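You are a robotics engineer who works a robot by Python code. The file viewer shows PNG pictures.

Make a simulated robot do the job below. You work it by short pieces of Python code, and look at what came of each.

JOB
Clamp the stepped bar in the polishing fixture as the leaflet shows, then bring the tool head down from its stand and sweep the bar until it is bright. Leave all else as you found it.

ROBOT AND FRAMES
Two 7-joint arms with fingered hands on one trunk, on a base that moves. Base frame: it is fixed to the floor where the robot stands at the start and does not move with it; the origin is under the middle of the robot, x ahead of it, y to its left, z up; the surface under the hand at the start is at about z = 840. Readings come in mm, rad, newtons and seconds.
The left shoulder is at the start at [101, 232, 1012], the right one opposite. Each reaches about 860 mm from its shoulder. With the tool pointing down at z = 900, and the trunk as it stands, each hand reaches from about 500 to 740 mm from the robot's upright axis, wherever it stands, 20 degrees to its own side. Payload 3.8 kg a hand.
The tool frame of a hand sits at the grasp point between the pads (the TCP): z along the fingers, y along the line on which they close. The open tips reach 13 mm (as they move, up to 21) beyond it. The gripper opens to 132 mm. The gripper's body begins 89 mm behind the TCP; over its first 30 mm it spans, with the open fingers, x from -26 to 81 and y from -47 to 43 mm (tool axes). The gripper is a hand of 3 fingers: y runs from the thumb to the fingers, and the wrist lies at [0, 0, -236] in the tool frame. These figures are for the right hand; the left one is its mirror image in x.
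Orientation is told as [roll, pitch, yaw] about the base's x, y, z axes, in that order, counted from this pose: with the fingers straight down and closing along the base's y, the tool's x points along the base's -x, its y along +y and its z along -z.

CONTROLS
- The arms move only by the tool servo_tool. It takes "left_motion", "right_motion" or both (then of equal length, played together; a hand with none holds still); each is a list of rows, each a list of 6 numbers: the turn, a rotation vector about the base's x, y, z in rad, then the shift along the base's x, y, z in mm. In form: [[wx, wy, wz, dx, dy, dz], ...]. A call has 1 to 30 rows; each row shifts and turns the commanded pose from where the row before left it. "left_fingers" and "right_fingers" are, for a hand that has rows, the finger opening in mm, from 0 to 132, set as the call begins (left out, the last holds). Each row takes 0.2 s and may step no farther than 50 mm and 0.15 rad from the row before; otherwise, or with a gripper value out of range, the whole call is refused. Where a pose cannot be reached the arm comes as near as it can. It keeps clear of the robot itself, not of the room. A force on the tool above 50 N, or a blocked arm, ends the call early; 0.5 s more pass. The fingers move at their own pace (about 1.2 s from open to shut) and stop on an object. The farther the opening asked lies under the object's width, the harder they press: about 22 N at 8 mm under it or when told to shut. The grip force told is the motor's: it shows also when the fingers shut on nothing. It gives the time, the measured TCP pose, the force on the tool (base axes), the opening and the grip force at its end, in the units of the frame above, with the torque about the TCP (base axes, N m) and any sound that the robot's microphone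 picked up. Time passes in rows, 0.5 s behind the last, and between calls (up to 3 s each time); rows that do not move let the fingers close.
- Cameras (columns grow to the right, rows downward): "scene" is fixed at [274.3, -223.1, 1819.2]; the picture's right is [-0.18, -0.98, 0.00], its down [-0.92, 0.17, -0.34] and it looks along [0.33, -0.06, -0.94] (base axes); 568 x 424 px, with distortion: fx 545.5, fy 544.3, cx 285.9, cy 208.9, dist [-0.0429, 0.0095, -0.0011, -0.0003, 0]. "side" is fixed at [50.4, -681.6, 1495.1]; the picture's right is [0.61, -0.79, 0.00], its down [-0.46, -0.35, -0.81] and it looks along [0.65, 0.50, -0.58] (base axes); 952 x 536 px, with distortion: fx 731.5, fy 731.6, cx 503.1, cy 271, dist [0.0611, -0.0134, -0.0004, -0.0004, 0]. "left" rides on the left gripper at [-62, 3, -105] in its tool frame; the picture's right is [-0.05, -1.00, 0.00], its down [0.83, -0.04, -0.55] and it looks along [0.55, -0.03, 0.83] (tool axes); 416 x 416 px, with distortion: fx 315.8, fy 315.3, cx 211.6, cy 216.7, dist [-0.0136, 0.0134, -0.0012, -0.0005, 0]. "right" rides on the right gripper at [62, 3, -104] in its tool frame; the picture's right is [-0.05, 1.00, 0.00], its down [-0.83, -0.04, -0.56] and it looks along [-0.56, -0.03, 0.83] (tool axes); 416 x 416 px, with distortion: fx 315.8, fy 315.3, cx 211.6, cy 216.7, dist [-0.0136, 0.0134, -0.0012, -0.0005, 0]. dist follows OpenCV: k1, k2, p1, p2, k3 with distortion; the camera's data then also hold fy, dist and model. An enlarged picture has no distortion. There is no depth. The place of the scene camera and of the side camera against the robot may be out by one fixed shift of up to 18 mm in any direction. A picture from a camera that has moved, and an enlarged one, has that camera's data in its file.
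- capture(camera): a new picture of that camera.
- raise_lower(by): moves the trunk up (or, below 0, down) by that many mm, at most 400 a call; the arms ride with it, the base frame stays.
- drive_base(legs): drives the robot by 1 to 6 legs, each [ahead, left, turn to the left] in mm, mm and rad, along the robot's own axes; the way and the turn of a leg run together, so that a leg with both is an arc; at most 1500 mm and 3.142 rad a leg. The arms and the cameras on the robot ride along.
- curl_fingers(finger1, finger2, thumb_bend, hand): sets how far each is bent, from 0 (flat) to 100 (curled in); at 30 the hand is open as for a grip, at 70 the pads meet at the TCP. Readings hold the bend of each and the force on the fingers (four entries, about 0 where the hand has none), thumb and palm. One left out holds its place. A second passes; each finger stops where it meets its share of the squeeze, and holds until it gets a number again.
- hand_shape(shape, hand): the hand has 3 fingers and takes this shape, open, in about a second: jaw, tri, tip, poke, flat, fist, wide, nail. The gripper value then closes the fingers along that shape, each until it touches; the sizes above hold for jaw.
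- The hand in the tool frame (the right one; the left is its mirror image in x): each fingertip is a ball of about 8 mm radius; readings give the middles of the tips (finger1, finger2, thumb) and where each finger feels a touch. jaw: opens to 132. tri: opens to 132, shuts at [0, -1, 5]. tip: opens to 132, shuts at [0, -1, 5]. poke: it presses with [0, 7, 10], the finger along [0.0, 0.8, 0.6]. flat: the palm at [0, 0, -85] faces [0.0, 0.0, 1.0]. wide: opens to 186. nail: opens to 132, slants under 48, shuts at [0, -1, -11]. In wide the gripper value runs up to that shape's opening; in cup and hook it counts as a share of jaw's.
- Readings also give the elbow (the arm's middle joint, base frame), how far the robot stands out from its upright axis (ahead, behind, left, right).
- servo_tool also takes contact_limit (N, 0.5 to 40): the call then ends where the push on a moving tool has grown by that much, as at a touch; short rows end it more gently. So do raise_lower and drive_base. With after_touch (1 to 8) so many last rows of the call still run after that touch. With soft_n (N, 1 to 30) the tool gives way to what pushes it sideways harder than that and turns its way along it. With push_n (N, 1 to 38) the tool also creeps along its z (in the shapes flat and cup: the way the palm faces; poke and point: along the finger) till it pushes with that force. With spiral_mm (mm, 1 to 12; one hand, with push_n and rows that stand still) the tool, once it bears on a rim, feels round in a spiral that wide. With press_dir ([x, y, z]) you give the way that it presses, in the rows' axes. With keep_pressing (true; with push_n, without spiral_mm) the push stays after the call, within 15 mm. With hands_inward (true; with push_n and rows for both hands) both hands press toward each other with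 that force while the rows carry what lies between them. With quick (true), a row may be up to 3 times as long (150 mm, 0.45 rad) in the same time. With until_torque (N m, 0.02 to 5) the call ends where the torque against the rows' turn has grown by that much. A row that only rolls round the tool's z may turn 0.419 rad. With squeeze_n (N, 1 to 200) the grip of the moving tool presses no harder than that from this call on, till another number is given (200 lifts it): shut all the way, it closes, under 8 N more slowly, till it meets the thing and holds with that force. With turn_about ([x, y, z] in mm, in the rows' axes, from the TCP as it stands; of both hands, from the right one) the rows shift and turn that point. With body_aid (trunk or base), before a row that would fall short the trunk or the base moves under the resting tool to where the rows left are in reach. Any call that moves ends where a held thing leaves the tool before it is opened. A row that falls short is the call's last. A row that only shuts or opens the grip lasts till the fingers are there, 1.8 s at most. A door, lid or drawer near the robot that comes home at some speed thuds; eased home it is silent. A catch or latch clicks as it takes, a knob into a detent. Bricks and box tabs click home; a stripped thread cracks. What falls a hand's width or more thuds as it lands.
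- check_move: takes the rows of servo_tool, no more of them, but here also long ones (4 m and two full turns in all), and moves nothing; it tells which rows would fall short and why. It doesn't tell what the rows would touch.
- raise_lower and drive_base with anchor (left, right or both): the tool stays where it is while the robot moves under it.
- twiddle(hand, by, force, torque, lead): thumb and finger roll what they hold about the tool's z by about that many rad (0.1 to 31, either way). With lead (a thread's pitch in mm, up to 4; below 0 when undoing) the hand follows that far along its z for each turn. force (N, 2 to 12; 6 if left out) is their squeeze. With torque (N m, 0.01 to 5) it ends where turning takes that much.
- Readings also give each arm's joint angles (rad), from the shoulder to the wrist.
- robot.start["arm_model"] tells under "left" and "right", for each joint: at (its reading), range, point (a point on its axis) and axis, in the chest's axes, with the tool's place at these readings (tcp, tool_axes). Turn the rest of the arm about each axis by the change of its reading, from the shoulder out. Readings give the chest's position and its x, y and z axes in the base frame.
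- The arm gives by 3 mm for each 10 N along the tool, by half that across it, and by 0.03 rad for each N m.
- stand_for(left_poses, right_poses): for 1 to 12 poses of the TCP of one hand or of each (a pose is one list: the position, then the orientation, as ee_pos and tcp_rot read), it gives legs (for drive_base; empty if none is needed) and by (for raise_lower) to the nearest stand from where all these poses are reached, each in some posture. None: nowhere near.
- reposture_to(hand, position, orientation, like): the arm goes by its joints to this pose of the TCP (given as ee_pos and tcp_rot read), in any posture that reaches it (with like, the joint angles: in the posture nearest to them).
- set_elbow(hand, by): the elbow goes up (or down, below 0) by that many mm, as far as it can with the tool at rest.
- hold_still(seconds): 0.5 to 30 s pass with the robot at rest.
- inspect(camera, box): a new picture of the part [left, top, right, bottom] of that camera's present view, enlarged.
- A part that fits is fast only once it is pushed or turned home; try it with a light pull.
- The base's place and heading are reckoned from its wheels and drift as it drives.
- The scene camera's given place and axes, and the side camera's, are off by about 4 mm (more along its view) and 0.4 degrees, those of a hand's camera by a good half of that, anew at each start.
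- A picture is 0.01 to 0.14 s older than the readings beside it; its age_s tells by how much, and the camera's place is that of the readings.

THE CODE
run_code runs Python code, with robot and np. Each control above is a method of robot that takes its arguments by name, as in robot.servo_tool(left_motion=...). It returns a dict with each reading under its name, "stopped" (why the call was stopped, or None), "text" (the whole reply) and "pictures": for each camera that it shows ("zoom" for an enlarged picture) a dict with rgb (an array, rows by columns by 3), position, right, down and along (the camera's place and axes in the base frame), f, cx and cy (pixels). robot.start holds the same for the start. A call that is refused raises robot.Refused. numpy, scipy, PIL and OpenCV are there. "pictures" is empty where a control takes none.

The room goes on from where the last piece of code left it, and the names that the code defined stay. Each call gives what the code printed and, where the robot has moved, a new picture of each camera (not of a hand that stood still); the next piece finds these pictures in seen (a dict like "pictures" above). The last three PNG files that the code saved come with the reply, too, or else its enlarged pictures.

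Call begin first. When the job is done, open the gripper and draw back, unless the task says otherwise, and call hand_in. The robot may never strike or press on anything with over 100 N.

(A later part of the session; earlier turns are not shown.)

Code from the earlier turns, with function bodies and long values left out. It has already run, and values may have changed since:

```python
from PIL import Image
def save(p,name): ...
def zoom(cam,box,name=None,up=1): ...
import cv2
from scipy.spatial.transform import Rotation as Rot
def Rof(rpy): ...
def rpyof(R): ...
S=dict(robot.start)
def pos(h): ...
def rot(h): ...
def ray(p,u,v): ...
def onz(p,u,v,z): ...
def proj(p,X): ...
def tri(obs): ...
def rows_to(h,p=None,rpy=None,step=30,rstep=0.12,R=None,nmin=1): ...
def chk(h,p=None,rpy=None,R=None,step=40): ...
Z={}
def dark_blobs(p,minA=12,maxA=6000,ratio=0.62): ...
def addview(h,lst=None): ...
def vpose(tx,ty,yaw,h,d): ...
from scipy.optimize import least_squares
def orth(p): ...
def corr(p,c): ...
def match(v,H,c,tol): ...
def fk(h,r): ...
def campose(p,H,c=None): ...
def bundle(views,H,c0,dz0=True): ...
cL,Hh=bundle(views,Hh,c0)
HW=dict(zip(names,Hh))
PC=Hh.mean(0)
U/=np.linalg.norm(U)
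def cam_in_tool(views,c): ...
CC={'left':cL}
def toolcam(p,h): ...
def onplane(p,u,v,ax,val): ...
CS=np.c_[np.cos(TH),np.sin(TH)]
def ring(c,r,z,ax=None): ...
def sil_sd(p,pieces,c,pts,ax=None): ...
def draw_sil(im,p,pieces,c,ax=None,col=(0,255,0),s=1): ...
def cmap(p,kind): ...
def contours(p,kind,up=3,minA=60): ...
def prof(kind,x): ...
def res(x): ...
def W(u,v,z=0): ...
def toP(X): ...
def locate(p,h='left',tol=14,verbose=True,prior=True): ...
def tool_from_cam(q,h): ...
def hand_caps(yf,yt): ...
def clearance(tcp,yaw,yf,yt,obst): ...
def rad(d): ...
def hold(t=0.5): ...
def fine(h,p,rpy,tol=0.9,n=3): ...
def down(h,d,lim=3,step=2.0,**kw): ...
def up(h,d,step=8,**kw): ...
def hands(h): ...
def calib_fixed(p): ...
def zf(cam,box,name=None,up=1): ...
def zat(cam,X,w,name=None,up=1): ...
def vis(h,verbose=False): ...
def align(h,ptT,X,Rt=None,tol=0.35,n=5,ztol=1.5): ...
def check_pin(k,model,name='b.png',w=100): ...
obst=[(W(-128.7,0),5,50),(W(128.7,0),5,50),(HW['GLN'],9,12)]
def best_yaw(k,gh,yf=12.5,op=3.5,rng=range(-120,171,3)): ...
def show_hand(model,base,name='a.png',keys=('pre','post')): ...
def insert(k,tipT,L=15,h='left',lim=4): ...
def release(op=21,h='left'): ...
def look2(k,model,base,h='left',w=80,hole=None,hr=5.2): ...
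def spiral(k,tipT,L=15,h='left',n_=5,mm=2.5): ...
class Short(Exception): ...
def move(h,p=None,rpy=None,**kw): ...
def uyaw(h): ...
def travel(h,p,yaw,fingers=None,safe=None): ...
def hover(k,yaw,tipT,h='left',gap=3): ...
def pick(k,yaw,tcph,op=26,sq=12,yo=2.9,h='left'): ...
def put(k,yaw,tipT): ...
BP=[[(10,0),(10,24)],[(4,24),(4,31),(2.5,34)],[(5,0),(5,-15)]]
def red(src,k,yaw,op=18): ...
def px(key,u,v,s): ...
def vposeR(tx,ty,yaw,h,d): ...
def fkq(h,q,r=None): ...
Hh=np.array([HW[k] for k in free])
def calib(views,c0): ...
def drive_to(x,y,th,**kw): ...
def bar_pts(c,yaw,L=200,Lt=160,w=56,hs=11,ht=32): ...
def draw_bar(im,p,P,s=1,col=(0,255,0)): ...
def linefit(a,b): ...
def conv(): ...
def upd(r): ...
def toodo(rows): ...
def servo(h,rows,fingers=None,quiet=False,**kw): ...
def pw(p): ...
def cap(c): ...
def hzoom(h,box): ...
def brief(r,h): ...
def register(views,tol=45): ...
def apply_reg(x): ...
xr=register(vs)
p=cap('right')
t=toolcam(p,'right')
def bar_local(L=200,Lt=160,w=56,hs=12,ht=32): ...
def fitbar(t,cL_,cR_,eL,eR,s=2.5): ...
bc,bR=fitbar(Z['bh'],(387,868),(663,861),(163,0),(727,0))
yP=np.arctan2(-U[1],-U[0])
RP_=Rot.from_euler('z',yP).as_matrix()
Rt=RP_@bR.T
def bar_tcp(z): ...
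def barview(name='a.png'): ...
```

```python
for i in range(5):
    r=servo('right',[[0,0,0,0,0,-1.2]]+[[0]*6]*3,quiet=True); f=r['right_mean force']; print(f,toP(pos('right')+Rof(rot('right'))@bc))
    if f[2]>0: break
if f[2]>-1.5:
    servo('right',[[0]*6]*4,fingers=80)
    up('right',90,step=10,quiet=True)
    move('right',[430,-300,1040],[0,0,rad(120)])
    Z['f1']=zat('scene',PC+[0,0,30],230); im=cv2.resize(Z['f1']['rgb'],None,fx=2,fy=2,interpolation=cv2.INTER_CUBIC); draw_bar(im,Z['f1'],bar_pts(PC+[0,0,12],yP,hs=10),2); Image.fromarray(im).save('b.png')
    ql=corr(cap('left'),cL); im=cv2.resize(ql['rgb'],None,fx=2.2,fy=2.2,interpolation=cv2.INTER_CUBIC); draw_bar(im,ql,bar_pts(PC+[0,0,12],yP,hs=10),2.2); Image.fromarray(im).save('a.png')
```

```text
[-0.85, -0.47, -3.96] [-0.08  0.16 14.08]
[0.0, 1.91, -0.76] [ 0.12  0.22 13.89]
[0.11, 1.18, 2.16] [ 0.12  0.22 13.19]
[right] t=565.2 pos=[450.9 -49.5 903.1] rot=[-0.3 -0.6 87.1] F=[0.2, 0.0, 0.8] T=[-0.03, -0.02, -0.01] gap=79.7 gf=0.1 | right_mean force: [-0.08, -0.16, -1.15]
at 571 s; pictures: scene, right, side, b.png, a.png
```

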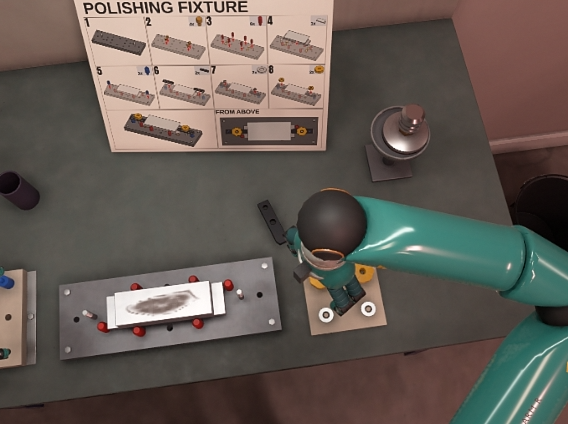

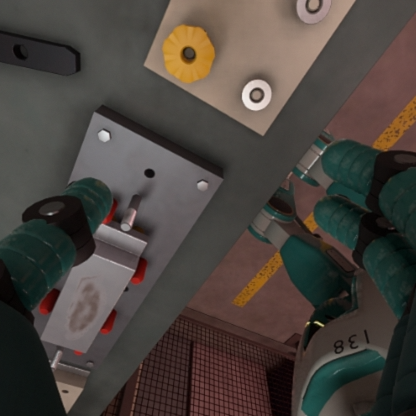

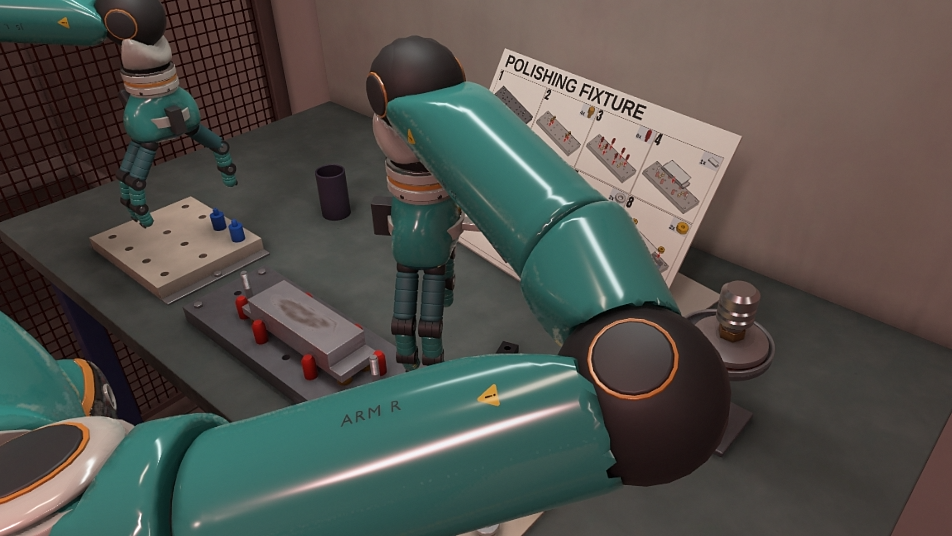

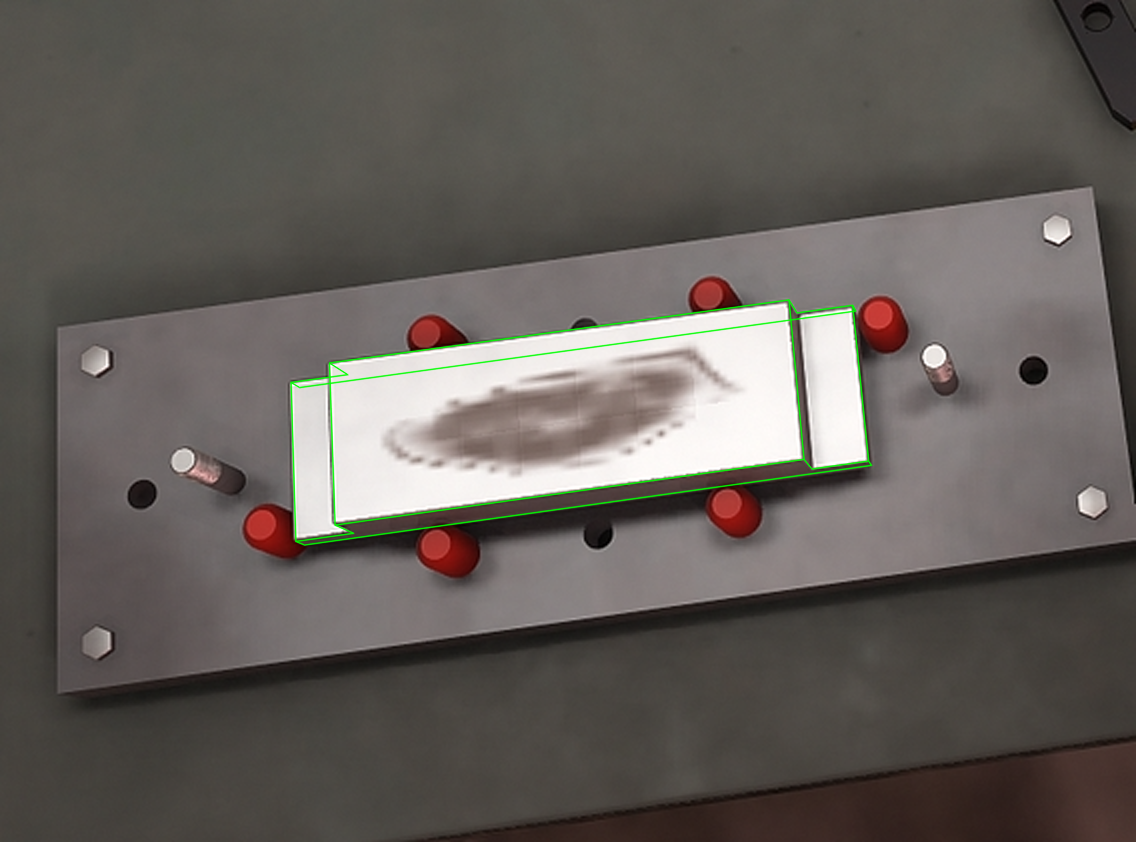

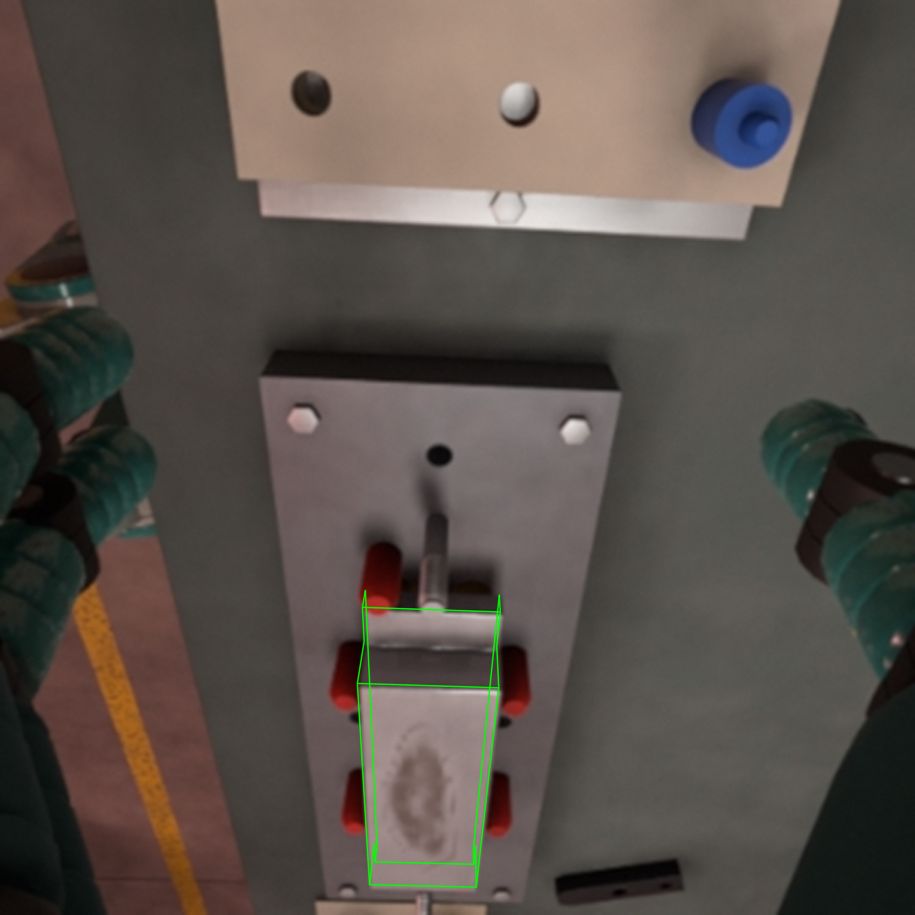

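```python
def chk(h,p=None,rpy=None,R=None,step=40):
    r=robot.check_move(**{h+'_motion':toodo(rows_to(h,p,rpy,step,0.14,R))})
    print(r['text'].split('\n')[0][:300]); return 'every row' in r['text']
if chk('right',[250,-640,1000],[0,0,rad(110)]): move('right',[250,-640,1000],[0,0,rad(110)])
print(S['right_elbow'])
def locate(p,h='left',tol=10,verbose=True,prior=True):
    v=dict(p=p); m=match(v,Hh,CC[h],tol)
    q0=corr(p,CC[h])
    if len(m)<1: return q0,0
    idx=[i for i,_ in m]; uv=np.array([a for _,a in m])
    f=lambda e: np.r_[np.ravel(proj(corr(q0,e),Hh[idx])-uv)/0.15,e[:3]/0.0012,(orth(q0)@e[3:])/[1.2,1.2,0.7]]
    s=least_squares(f,np.zeros(6),loss='soft_l1',f_scale=2,x_scale='jac')
    if verbose: print('holes',len(m),'rms px',round(np.sqrt(np.mean(s.fun[:-6]**2))*.15,2),'shift',orth(q0)@s.x[3:])
    return corr(q0,s.x),len(m)
obst+= [(W(u,v,0),14,44) for u in(-66,66) for v in(-14,14)]
for k in('BL','BR'): print(k,best_yaw(k,15,yf=15)[:8])
upd(robot.hand_shape(shape='tip',hand='left'))
zb=pick('B1',rad(87),17.5,op=30,yo=2.6)
show_hand(BP,[-0.6,2.8,zb],'c.png')
```

```text
every row is in reach
[-53.7, -611.0, 1223.8]
BL [(np.float64(17.8), 69), (np.float64(17.7), -75), (np.float64(17.6), -72), (np.float64(17.5), 66), (np.float64(16.8), 72), (np.float64(16.7), -78), (np.float64(16.6), -69), (np.float64(16.4), 63)]
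BR [(np.float64(17.9), -111), (np.float64(17.8), 105), (np.float64(17.7), 108), (np.float64(17.6), -114), (np.float64(16.9), -108), (np.float64(16.8), 102), (np.float64(16.7), 111), (np.float64(16.5), -117)]
at [ 0.63 -0.63 19.22]
[left] t=587.2 pos=[555.5 225.3 921.2] rot=[-0.2 -0.3 87. ] F=[-1.0, -0.1, -1.3] T=[-0.04, 0.0, 0.02] gap=12.0 gf=12.0 | left_touch: [[-8.8, 10.1, 4.8], [7.3, 7.7, 4.1], [-1.1, -6.8, 4.6]]
at 587 s; pictures: scene, right, left, side, c.png
```

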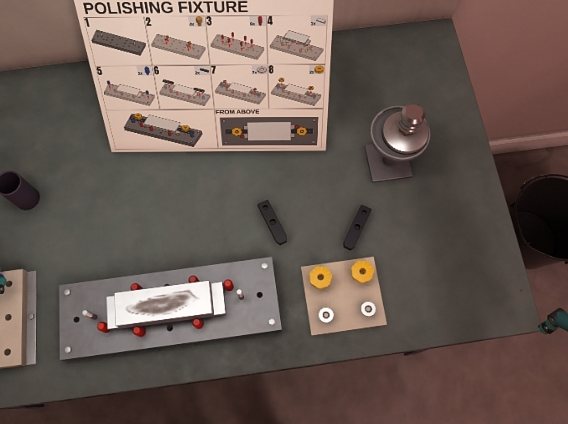

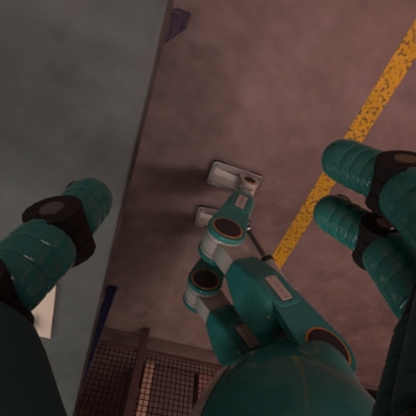

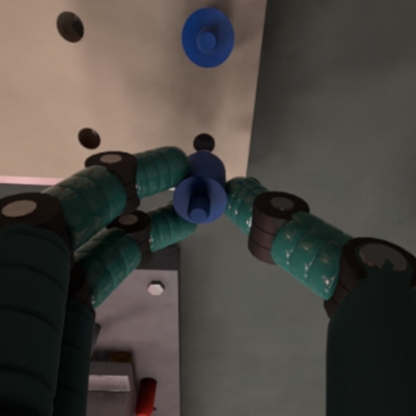

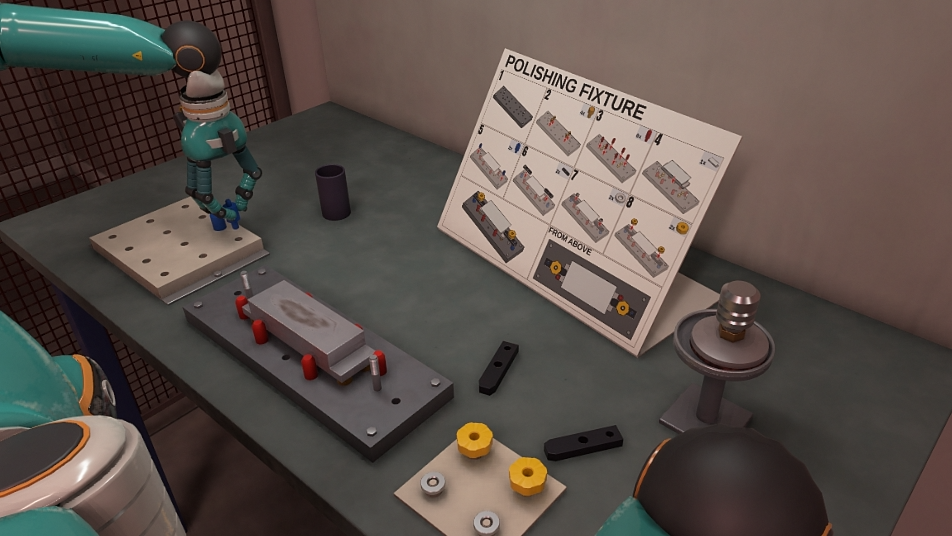

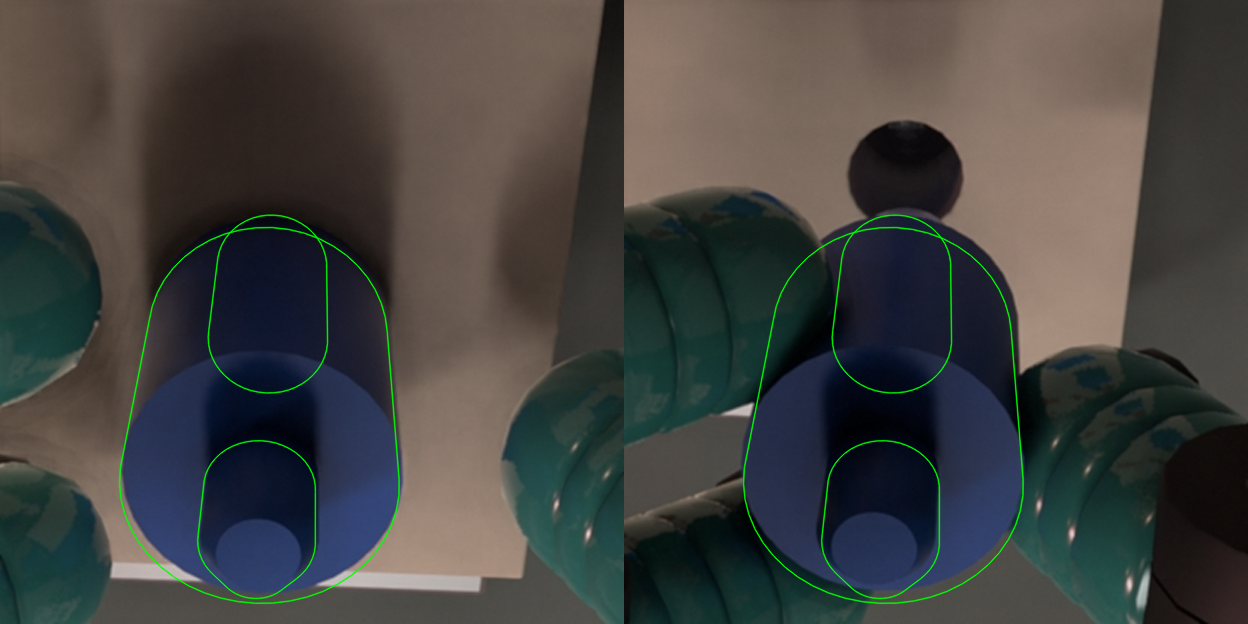

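```python
def hover2(k,yaw,tipT,h='left',gap=3):
    R=Rof([0,0,yaw]); tgt=HW[k]+[0,0,gap]-R@tipT
    travel(h,tgt,yaw,safe=975)
    move(h,tgt+[0,0,42],[0,0,yaw],step=15); hold()
    tp,tR,n=vis(h,True); e=tgt-tp; print('e',e,n)
    if np.linalg.norm(e[:2])>7: raise Short('align')
    servo(h,[[0,0,0,e[0]/2,e[1]/2,-5]]*2+[[0]*6],quiet=True)
    r=down(h,-e[2]-10,lim=3,step=4,quiet=True); hold()
    return not r.get('stopped')
tipT=np.array([-1.2,2.1,zb+15.3])
ok=hover2('BL',rad(75),tipT)
o=look2('BL',BP,tipT-[0,0,15])
```

```text
holes 1 rms px 0.01 shift [-0.98  0.88 -0.07]
e [  1.7   -1.81 -42.9 ] 1
base at [ 1.23  1.37 17.45] 0
at 596 s; pictures: scene, left, side, a.png
```

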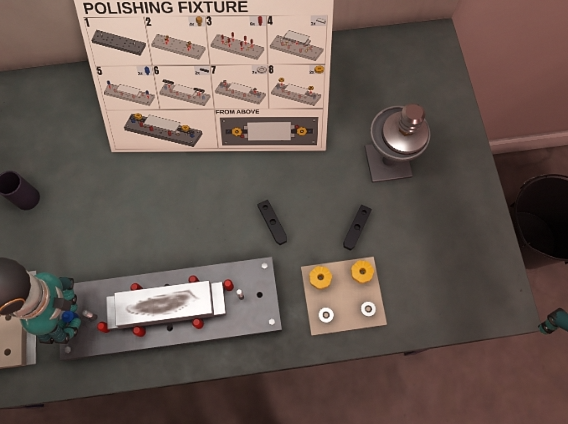

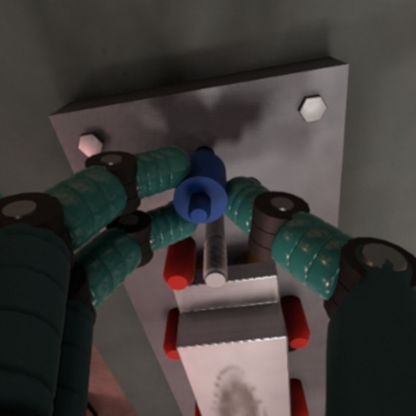

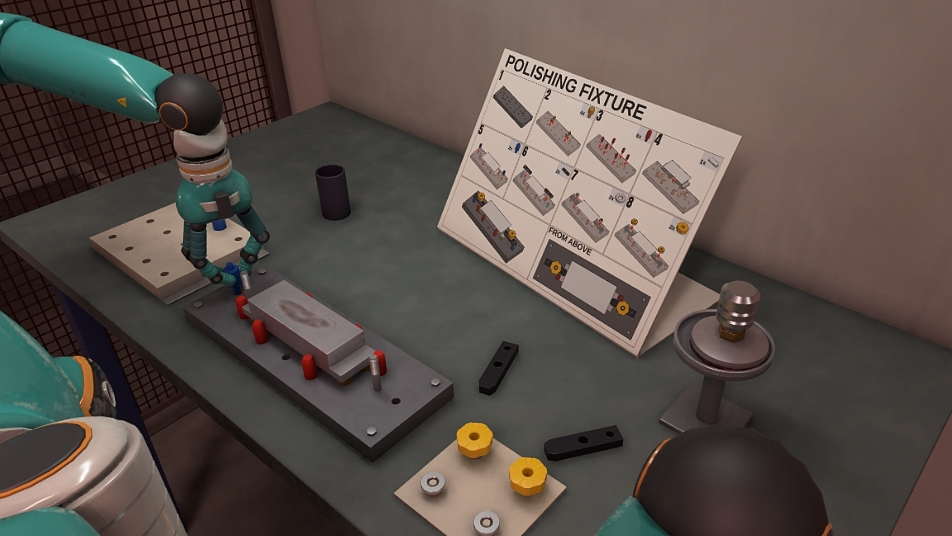

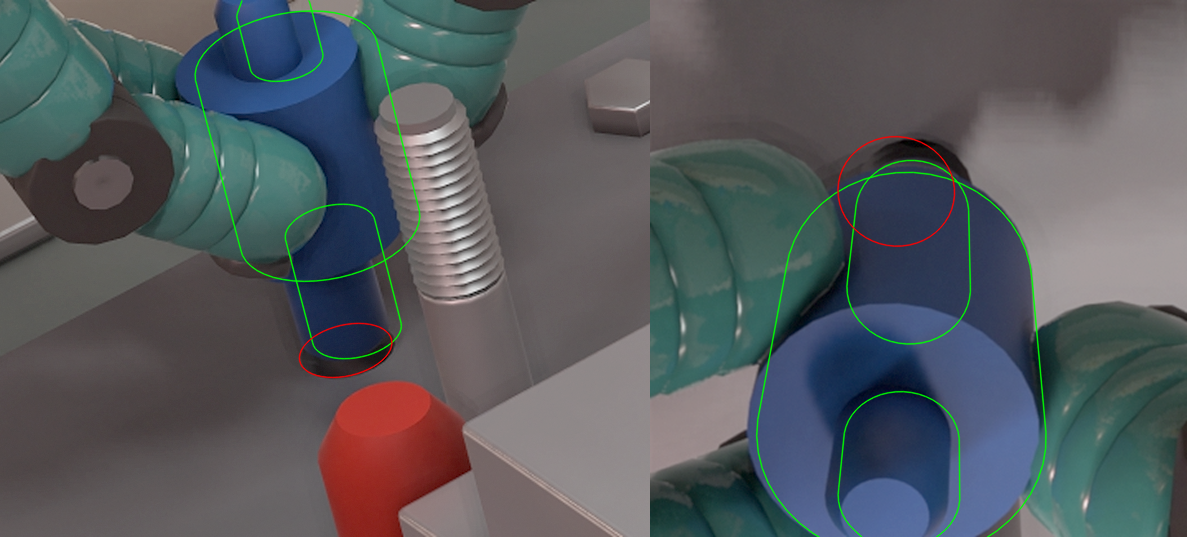

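```python
ok=insert('BL',tipT)
if not ok: ok=spiral('BL',tipT)
print(ok)
if ok:
    release(24); check_pin('BL',BP[:2]); obst.append((HW['BL'],10,34))
    zb=pick('B2',rad(87),17.5,op=30,yo=2.6)
    tipT=np.array([-1.2,2.1,zb+15.3])
    ok=hover2('BR',rad(100),tipT)
    o=look2('BR',BP,tipT-[0,0,15])
```

```text
[left] t=600.8 pos=[467.1 109.  886.4] rot=[ 0.3  0.  75. ] F=[0.1, 0.1, 0.6] T=[-0.04, 0.02, 0.01] gap=12.2 gf=12.1 | left_touch: [[-8.2, 9.9, 5.2], [7.0, 6.7, 4.3], [-1.5, -7.1, 4.0]] / stopped in row 21 (left hand): the force on the tool changed by as much as was asked; the commanded pose now lies on the row's line, as far along as the tool got
tip at [  1.57  -0.79 -14.89] 0
True
[left] t=602.3 pos=[467.2 109.2 886.1] rot=[ 0.3  0.  75. ] F=[-0.4, 0.2, -0.6] T=[0.05, 0.0, 0.01] gap=25.2 gf=0.0 | left_mean force: [-0.06, -0.27, 0.47]
at [ 0.61  3.05 17.32]
[left] t=616.3 pos=[557.7 278.  919.4] rot=[-0.1  0.1 87.2] F=[-1.0, 0.2, -0.4] T=[0.0, -0.02, -0.03] gap=14.0 gf=11.7 | left_touch: [[-7.1, 9.5, 4.3], [8.4, 9.9, 3.5], [1.2, -6.8, 2.8]]
holes 1 rms px 0.0 shift [ 0.04 -0.15  0.02]
e [  1.92   1.78 -41.13] 1
base at [-0.45  1.14 15.78] 0
at 628 s; pictures: scene, left, side, b.png, a.png
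```

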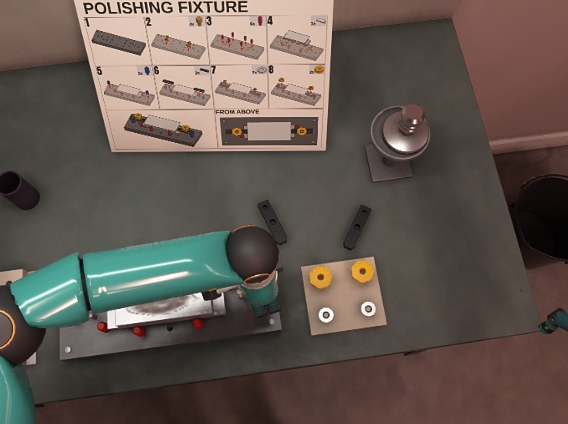

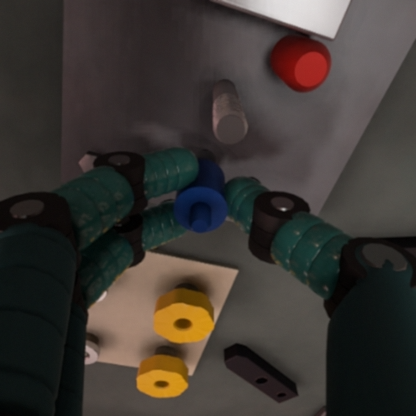

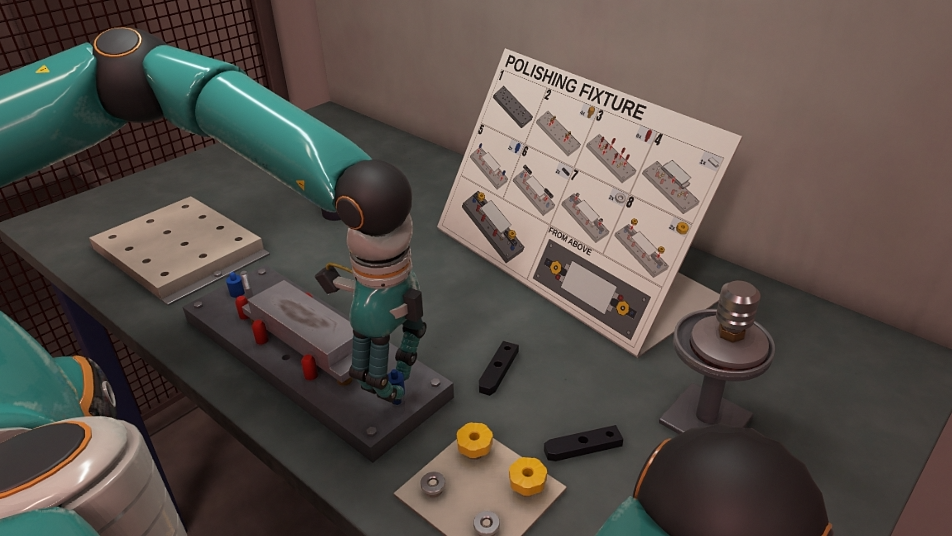

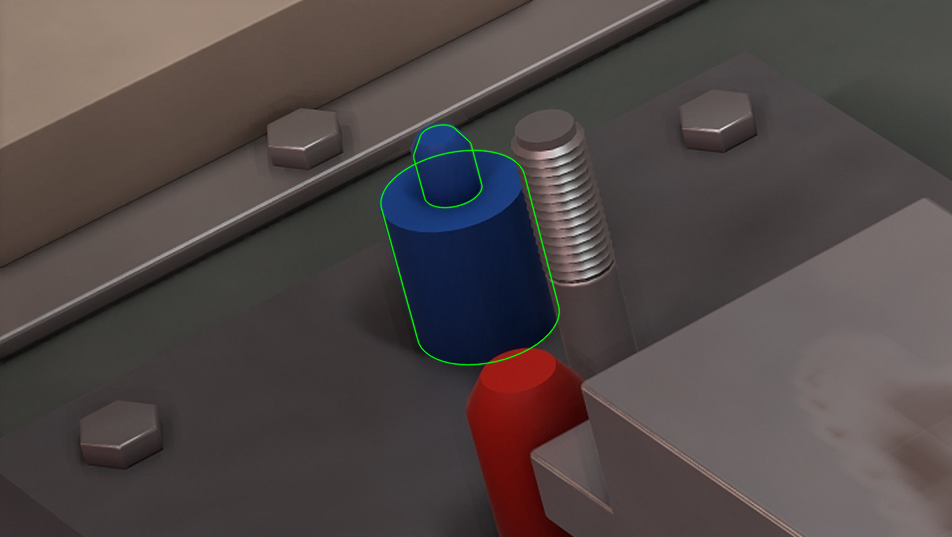

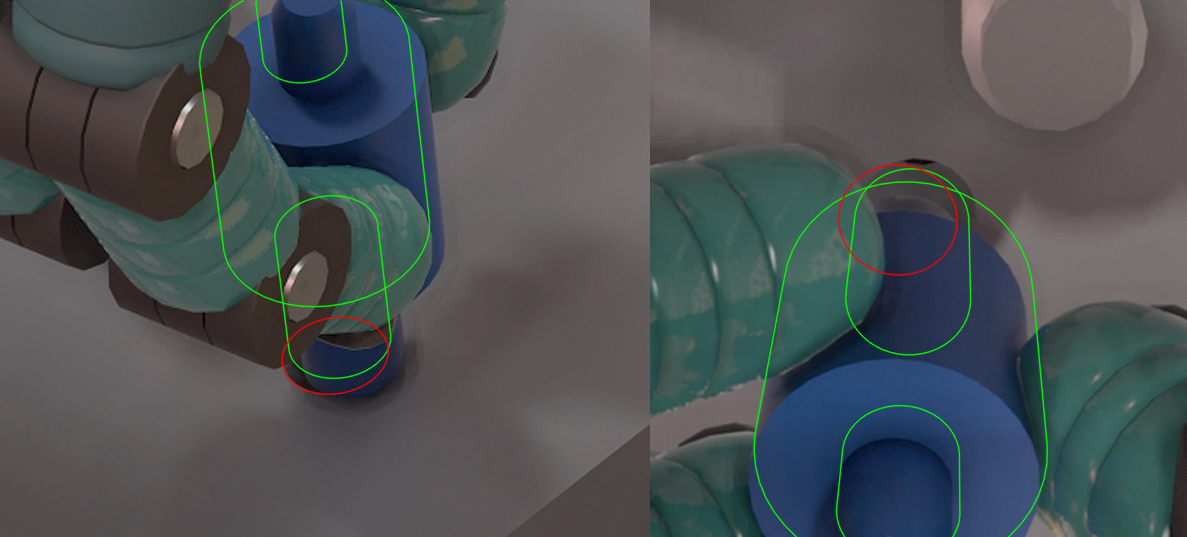

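```python
servo('left',[[0,0,0,0,0,1.5],[0,0,0,0.5,2.9,0],[0]*6,[0]*6],quiet=True)
tipT=np.array([1.3,2.4,zb+15.3])
ok=insert('BR',tipT)
if not ok: ok=spiral('BR',tipT,mm=3)
print(ok)
if ok:
    release(24); obst.append((HW['BR'],10,34))
    travel('left',[470,200,0],rad(87),safe=990)
    zs=zat('side',W(130,0,20),130); im=zs['rgb'].copy(); draw_sil(im,zs,BP[:2],HW['BR']); draw_bar(im,zs,bar_pts(PC+[0,0,12],yP,hs=12)); Image.fromarray(im).save('c.png')
    Z['ss']=zf('side',[455,325,645,475],'a.png',1.4); Z['sc']=zf('scene',[245,190,385,260],'b.png',2)
```

```text
[left] t=633.6 pos=[ 452.7 -205.8  884.5] rot=[-0.1 -0.1 99.8] F=[0.1, -0.4, 0.8] T=[0.0, 0.02, 0.0] gap=13.3 gf=12.3 | left_touch: [[-7.3, 9.6, 5.1], [7.9, 9.9, 3.8], [1.6, -7.2, 2.7]] / stopped in row 21 (left hand): the force on the tool changed by as much as was asked; the commanded pose now lies on the row's line, as far along as the tool got
tip at [ -0.36   0.7  -15.14] 0
True
[left] t=635.0 pos=[ 452.5 -206.   884.2] rot=[-0.1 -0.1 99.8] F=[0.0, -0.3, 0.7] T=[0.0, -0.04, 0.02] gap=23.4 gf=0.1 | left_mean force: [0.44, -0.12, 0.31]
at 642 s; pictures: scene, left, side, c.png, a.png, b.png
```

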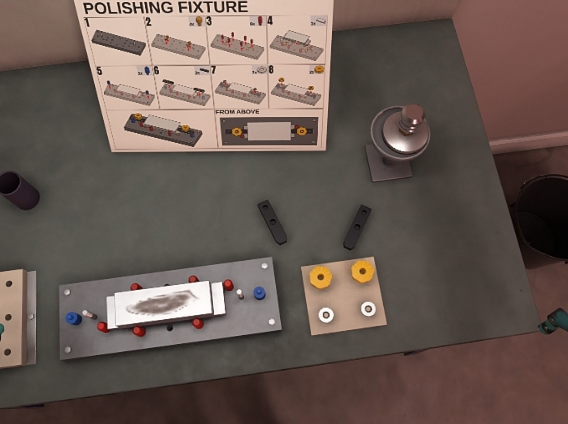

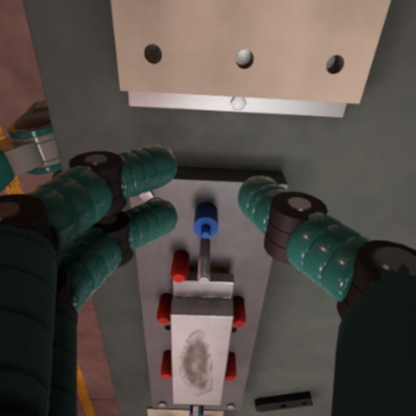

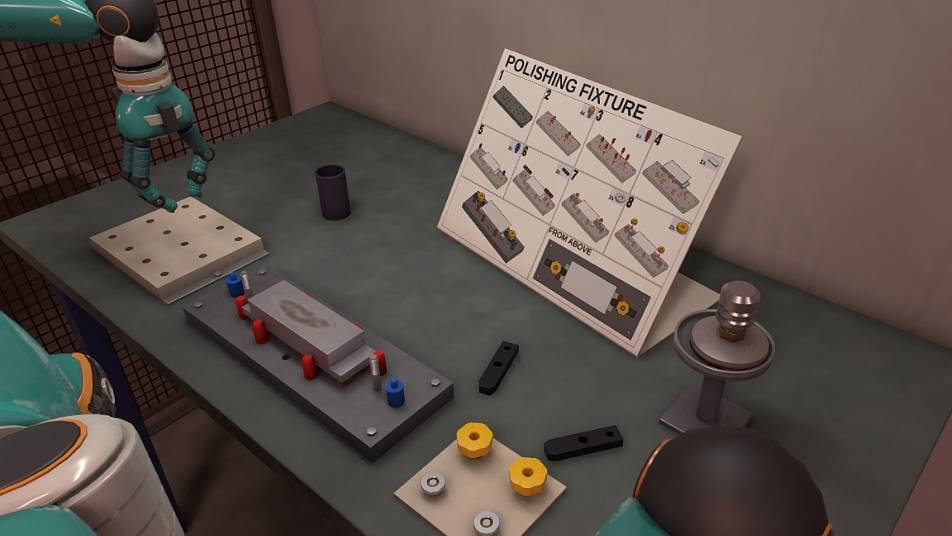

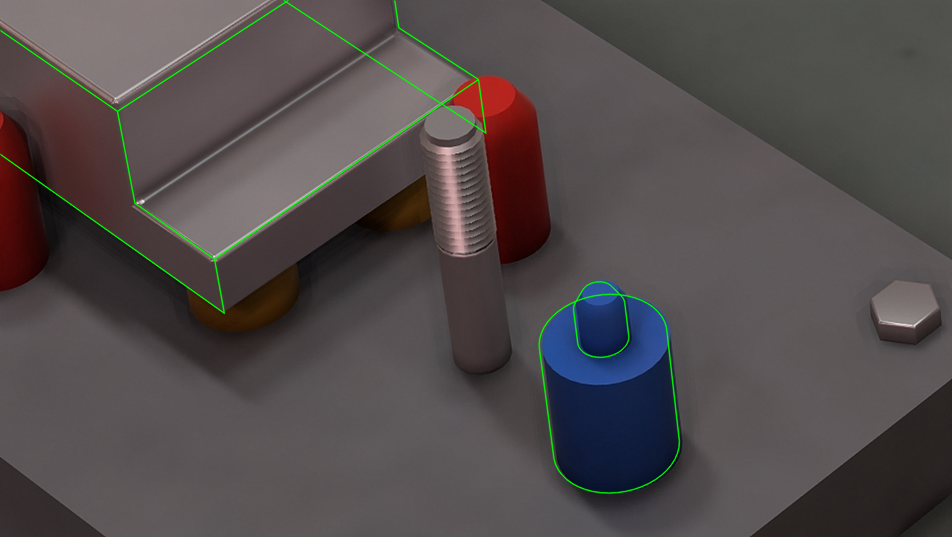

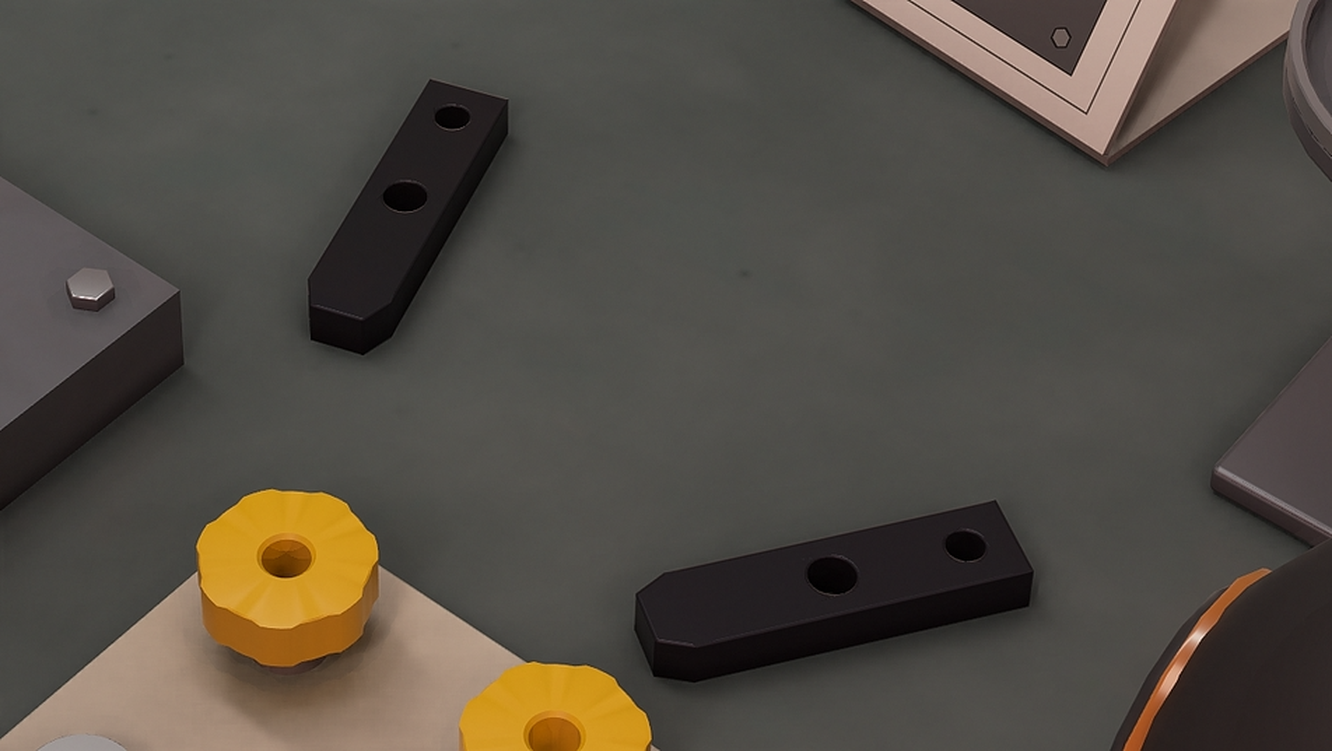

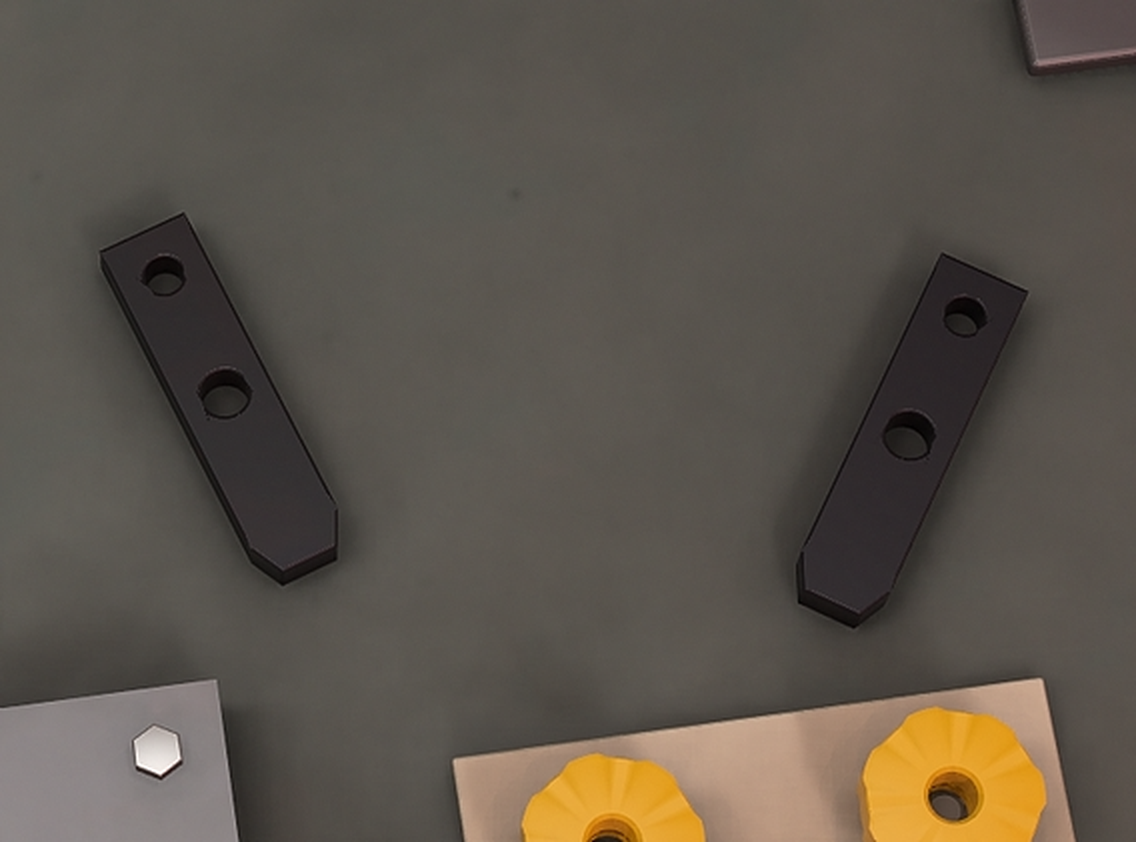

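```python
ST={}
for n,a,b in [('As',(452,116),(164,274)),('Ab',(405,195),(225,392)),('A1',(430,80),(101,250)),('A2',(508,99),(184,214)),('An1',(311,305),(286,569)),('An2',(362,319),(336,545)),('Anb',(363,354),(336,558)),
              ('Bs',(965,545),(965,316)),('Bb',(832,574),(909,434)),('B1',(997,501),(943,254)),('B2',(1033,572),(1027,291)),('Bn1',(637,594),(799,588)),('Bn2',(656,643),(860,613)),('Bnb',(654,676),(855,627))]:
    ST[n],e=tri([px('ss',*a,1.4),px('sc',*b,2)]); print(n,ST[n],e)
for s_ in 'AB':
    back=(ST[s_+'1']+ST[s_+'2'])/2; nose=(ST[s_+'n1']+ST[s_+'n2'])/2; d=nose-back; L=np.linalg.norm(d); d/=L
    ST[s_+'d']=d
    print(s_,'L',L,'w',np.linalg.norm(ST[s_+'1']-ST[s_+'2']),'small',(ST[s_+'s']-back)@d,'big',(ST[s_+'b']-back)@d,'nose dir',np.degrees(np.arctan2(d[1],d[0])))
print('hole dia',[np.linalg.norm(onz(*px('sc',a,c,2),856)-onz(*px('sc',b,c,2),856)) for a,b,c in[(198,251,392),(142,186,274)]])
```

```text
As [ 613.92 -247.45  854.49] [0.06 0.06]
Ab [ 582.88 -256.19  854.71] [0.01 0.01]
A1 [ 622.53 -233.95  853.75] [0.33 0.33]
A2 [ 627.96 -254.78  854.29] [0.17 0.17]
An1 [ 538.55 -262.05  854.68] [0.27 0.27]
An2 [ 542.39 -274.45  854.25] [0.06 0.06]
Anb [ 542.67 -274.5   842.21] [0.07 0.07]
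Bs [ 569.01 -427.63  854.93] [0.05 0.05]
Bb [ 543.57 -408.32  854.82] [0.05 0.05]
B1 [ 585.09 -426.38  854.48] [0.1 0.1]
B2 [ 572.61 -443.41  853.66] [0.16 0.16]
Bn1 [ 513.32 -375.91  852.89] [0.23 0.23]
Bn2 [ 504.45 -387.75  853.54] [0.26 0.26]
Bnb [ 504.13 -387.8   842.82] [0.19 0.19]
A L 88.08200477671005 w 21.526401148784554 small 11.739887251839887 big 43.987705782664804 nose dir -164.2665350842683
B L 87.81538947602661 w 21.130848049487486 small 12.223174500884559 big 44.15832728837131 nose dir 142.81758657435307
hole dia [np.float64(12.166015371934378), np.float64(10.19522803375513)]
at 642 s; pictures: none, as the robot has not moved
```

```python
ZT=842.7
def strap_pts(c,a,z=np.array([0,0,1.])):
    # c: centre of the big hole on the top face; a: nose direction
    a=np.array(a,float); b=np.cross(z,a)
    out=[(-44,-11),(-44,11),(36,11),(44,6.5),(44,-6.5),(36,-11)]
    top=np.array([c+a*s+b*t for s,t in out])
    circ=lambda cc,r:cc+r*(CS[:,:1]*a+CS[:,1:]*b)
    return [top,circ(c,6),circ(c-32*a,5)]
def draw_polys(im,p,Ps,s=1,col=(0,255,0)):
    for P in Ps:
        uv=(proj(p,P)+.5)*s-.5; cv2.polylines(im,[np.int32(uv*16)],True,col,1,cv2.LINE_AA,4)
def gam(a,g=0.6): return (255*(np.asarray(a)/255.)**g).astype(np.uint8)
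def big(p,s,g=0.65): return cv2.resize(gam(p['rgb'],g),None,fx=s,fy=s,interpolation=cv2.INTER_CUBIC)
def strap_hover(n):
    d=ST[n+'b']-ST[n+'s']; d[2]=0; d/=np.linalg.norm(d); d=(d+ST[n+'d']*[1,1,0]*2); d/=np.linalg.norm(d)
    yaw=np.arctan2(d[1],d[0])%(2*np.pi); g=ST[n+'b']-4*d; g[2]=ZT
    travel('right',g,yaw,fingers=38,safe=1000)
    move('right',g+[0,0,40],[0,0,yaw],step=15); hold()
    q=corr(cap('right'),CC['right']); im=big(q,2.2); draw_polys(im,q,strap_pts(ST[n+'b'],d),2.2); Image.fromarray(im).save('a.png'); Z['q']=q
    print(pos('right')-g,np.degrees(yaw)); return g,d,yaw
upd(robot.hand_shape(shape='tip',hand='right'))
move('right',[420,-450,1010],[0,0,rad(150)])
g,d,yw=strap_hover('A')
```

```text
[-1.57  1.77 40.7 ] 195.73309636146374
at 653 s; pictures: scene, right, side, a.png
```

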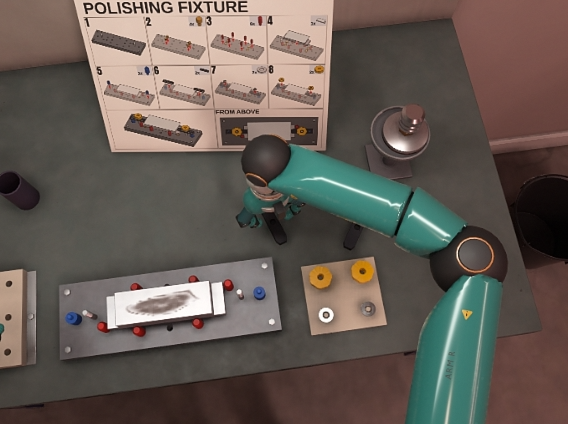

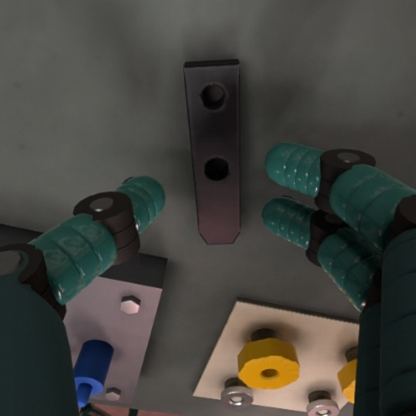

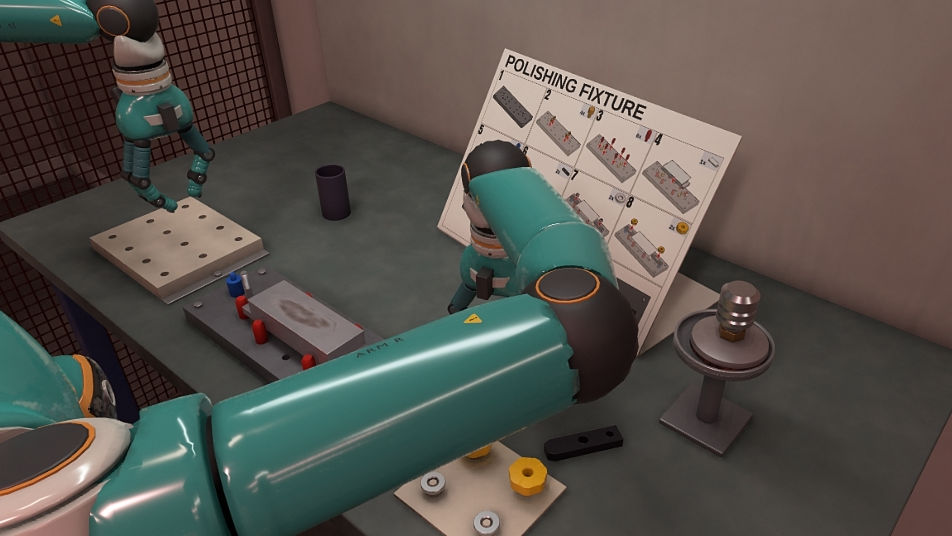

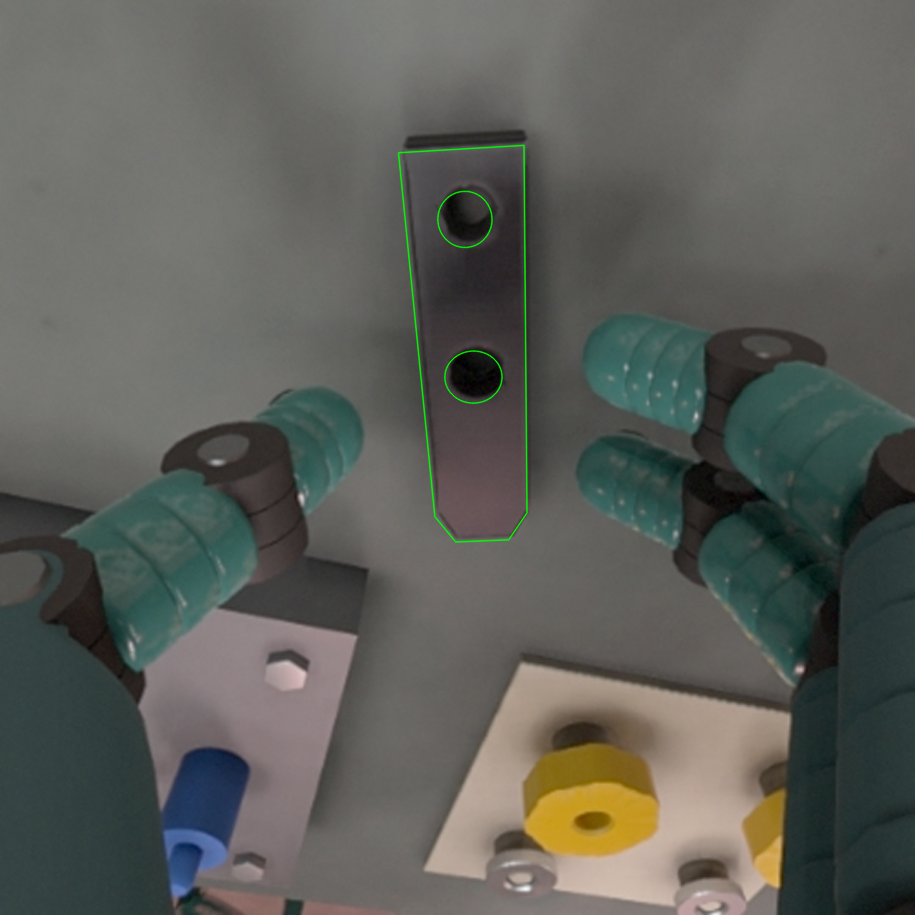

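```python
def strap_grab(g):
    h='right'; e=g-pos(h)
    servo(h,[[0,0,0,e[0]*.4,e[1]*.4,-9]]*2+[[0]*6],quiet=True)
    down(h,14,lim=3,step=1.2,quiet=True); a=pos(h)-g; print('at',a)
    servo(h,[[0,0,0,0,0,0.6],[0]*6],quiet=True)
    servo(h,[[0]*6],fingers=0,squeeze_n=14,quiet=True); servo(h,[[0]*6]*4)
    servo(h,[[0,0,0,0,0,2]]*3+[[0,0,0,0,0,6]]*6+[[0]*6]*2)
    p=cap(h); t=toolcam(p,h); Z['sh']=t
    im=big(t,2.5); draw_polys(im,t,strap_pts(np.array([-4,0,a[2]-12+.3]),[-1,0,0],np.array([0,0,-1.])),2.5); Image.fromarray(im).save('a.png')
strap_grab(g)
```

```text
[right] t=656.5 pos=[ 586.5 -255.8  854.5] rot=[   0.1   -0.2 -164.4] F=[-0.4, 0.3, 0.3] T=[-0.01, -0.01, 0.0] gap=37.5 gf=0.0 | stopped in row 11 (right hand): the force on the tool changed by as much as was asked; the commanded pose now lies on the row's line, as far along as the tool got
at [-0.25 -0.71 11.8 ]
[right] t=659.4 pos=[ 585.8 -255.3  855.4] rot=[   0.1   -0.2 -164.4] F=[0.3, 0.4, 0.8] T=[-0.01, 0.02, -0.01] gap=18.0 gf=13.8 | right_mean force: [-0.11, 0.25, 0.04] / right_touch: [[12.2, 11.1, 4.5], [-12.2, 11.2, 4.6], [-0.2, -11.3, 4.3]]
[right] t=661.7 pos=[ 586.  -255.7  896.6] rot=[   0.    -0.1 -164.4] F=[0.2, -0.2, -1.4] T=[-0.01, 0.01, 0.0] gap=17.5 gf=13.7 | right_mean force: [0.1, 0.18, -1.5] / right_touch: [[11.9, 10.6, 4.4], [-10.5, 11.0, 5.1], [0.3, -10.4, 3.5]]
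at 662 s; pictures: scene, right, side, a.png
```

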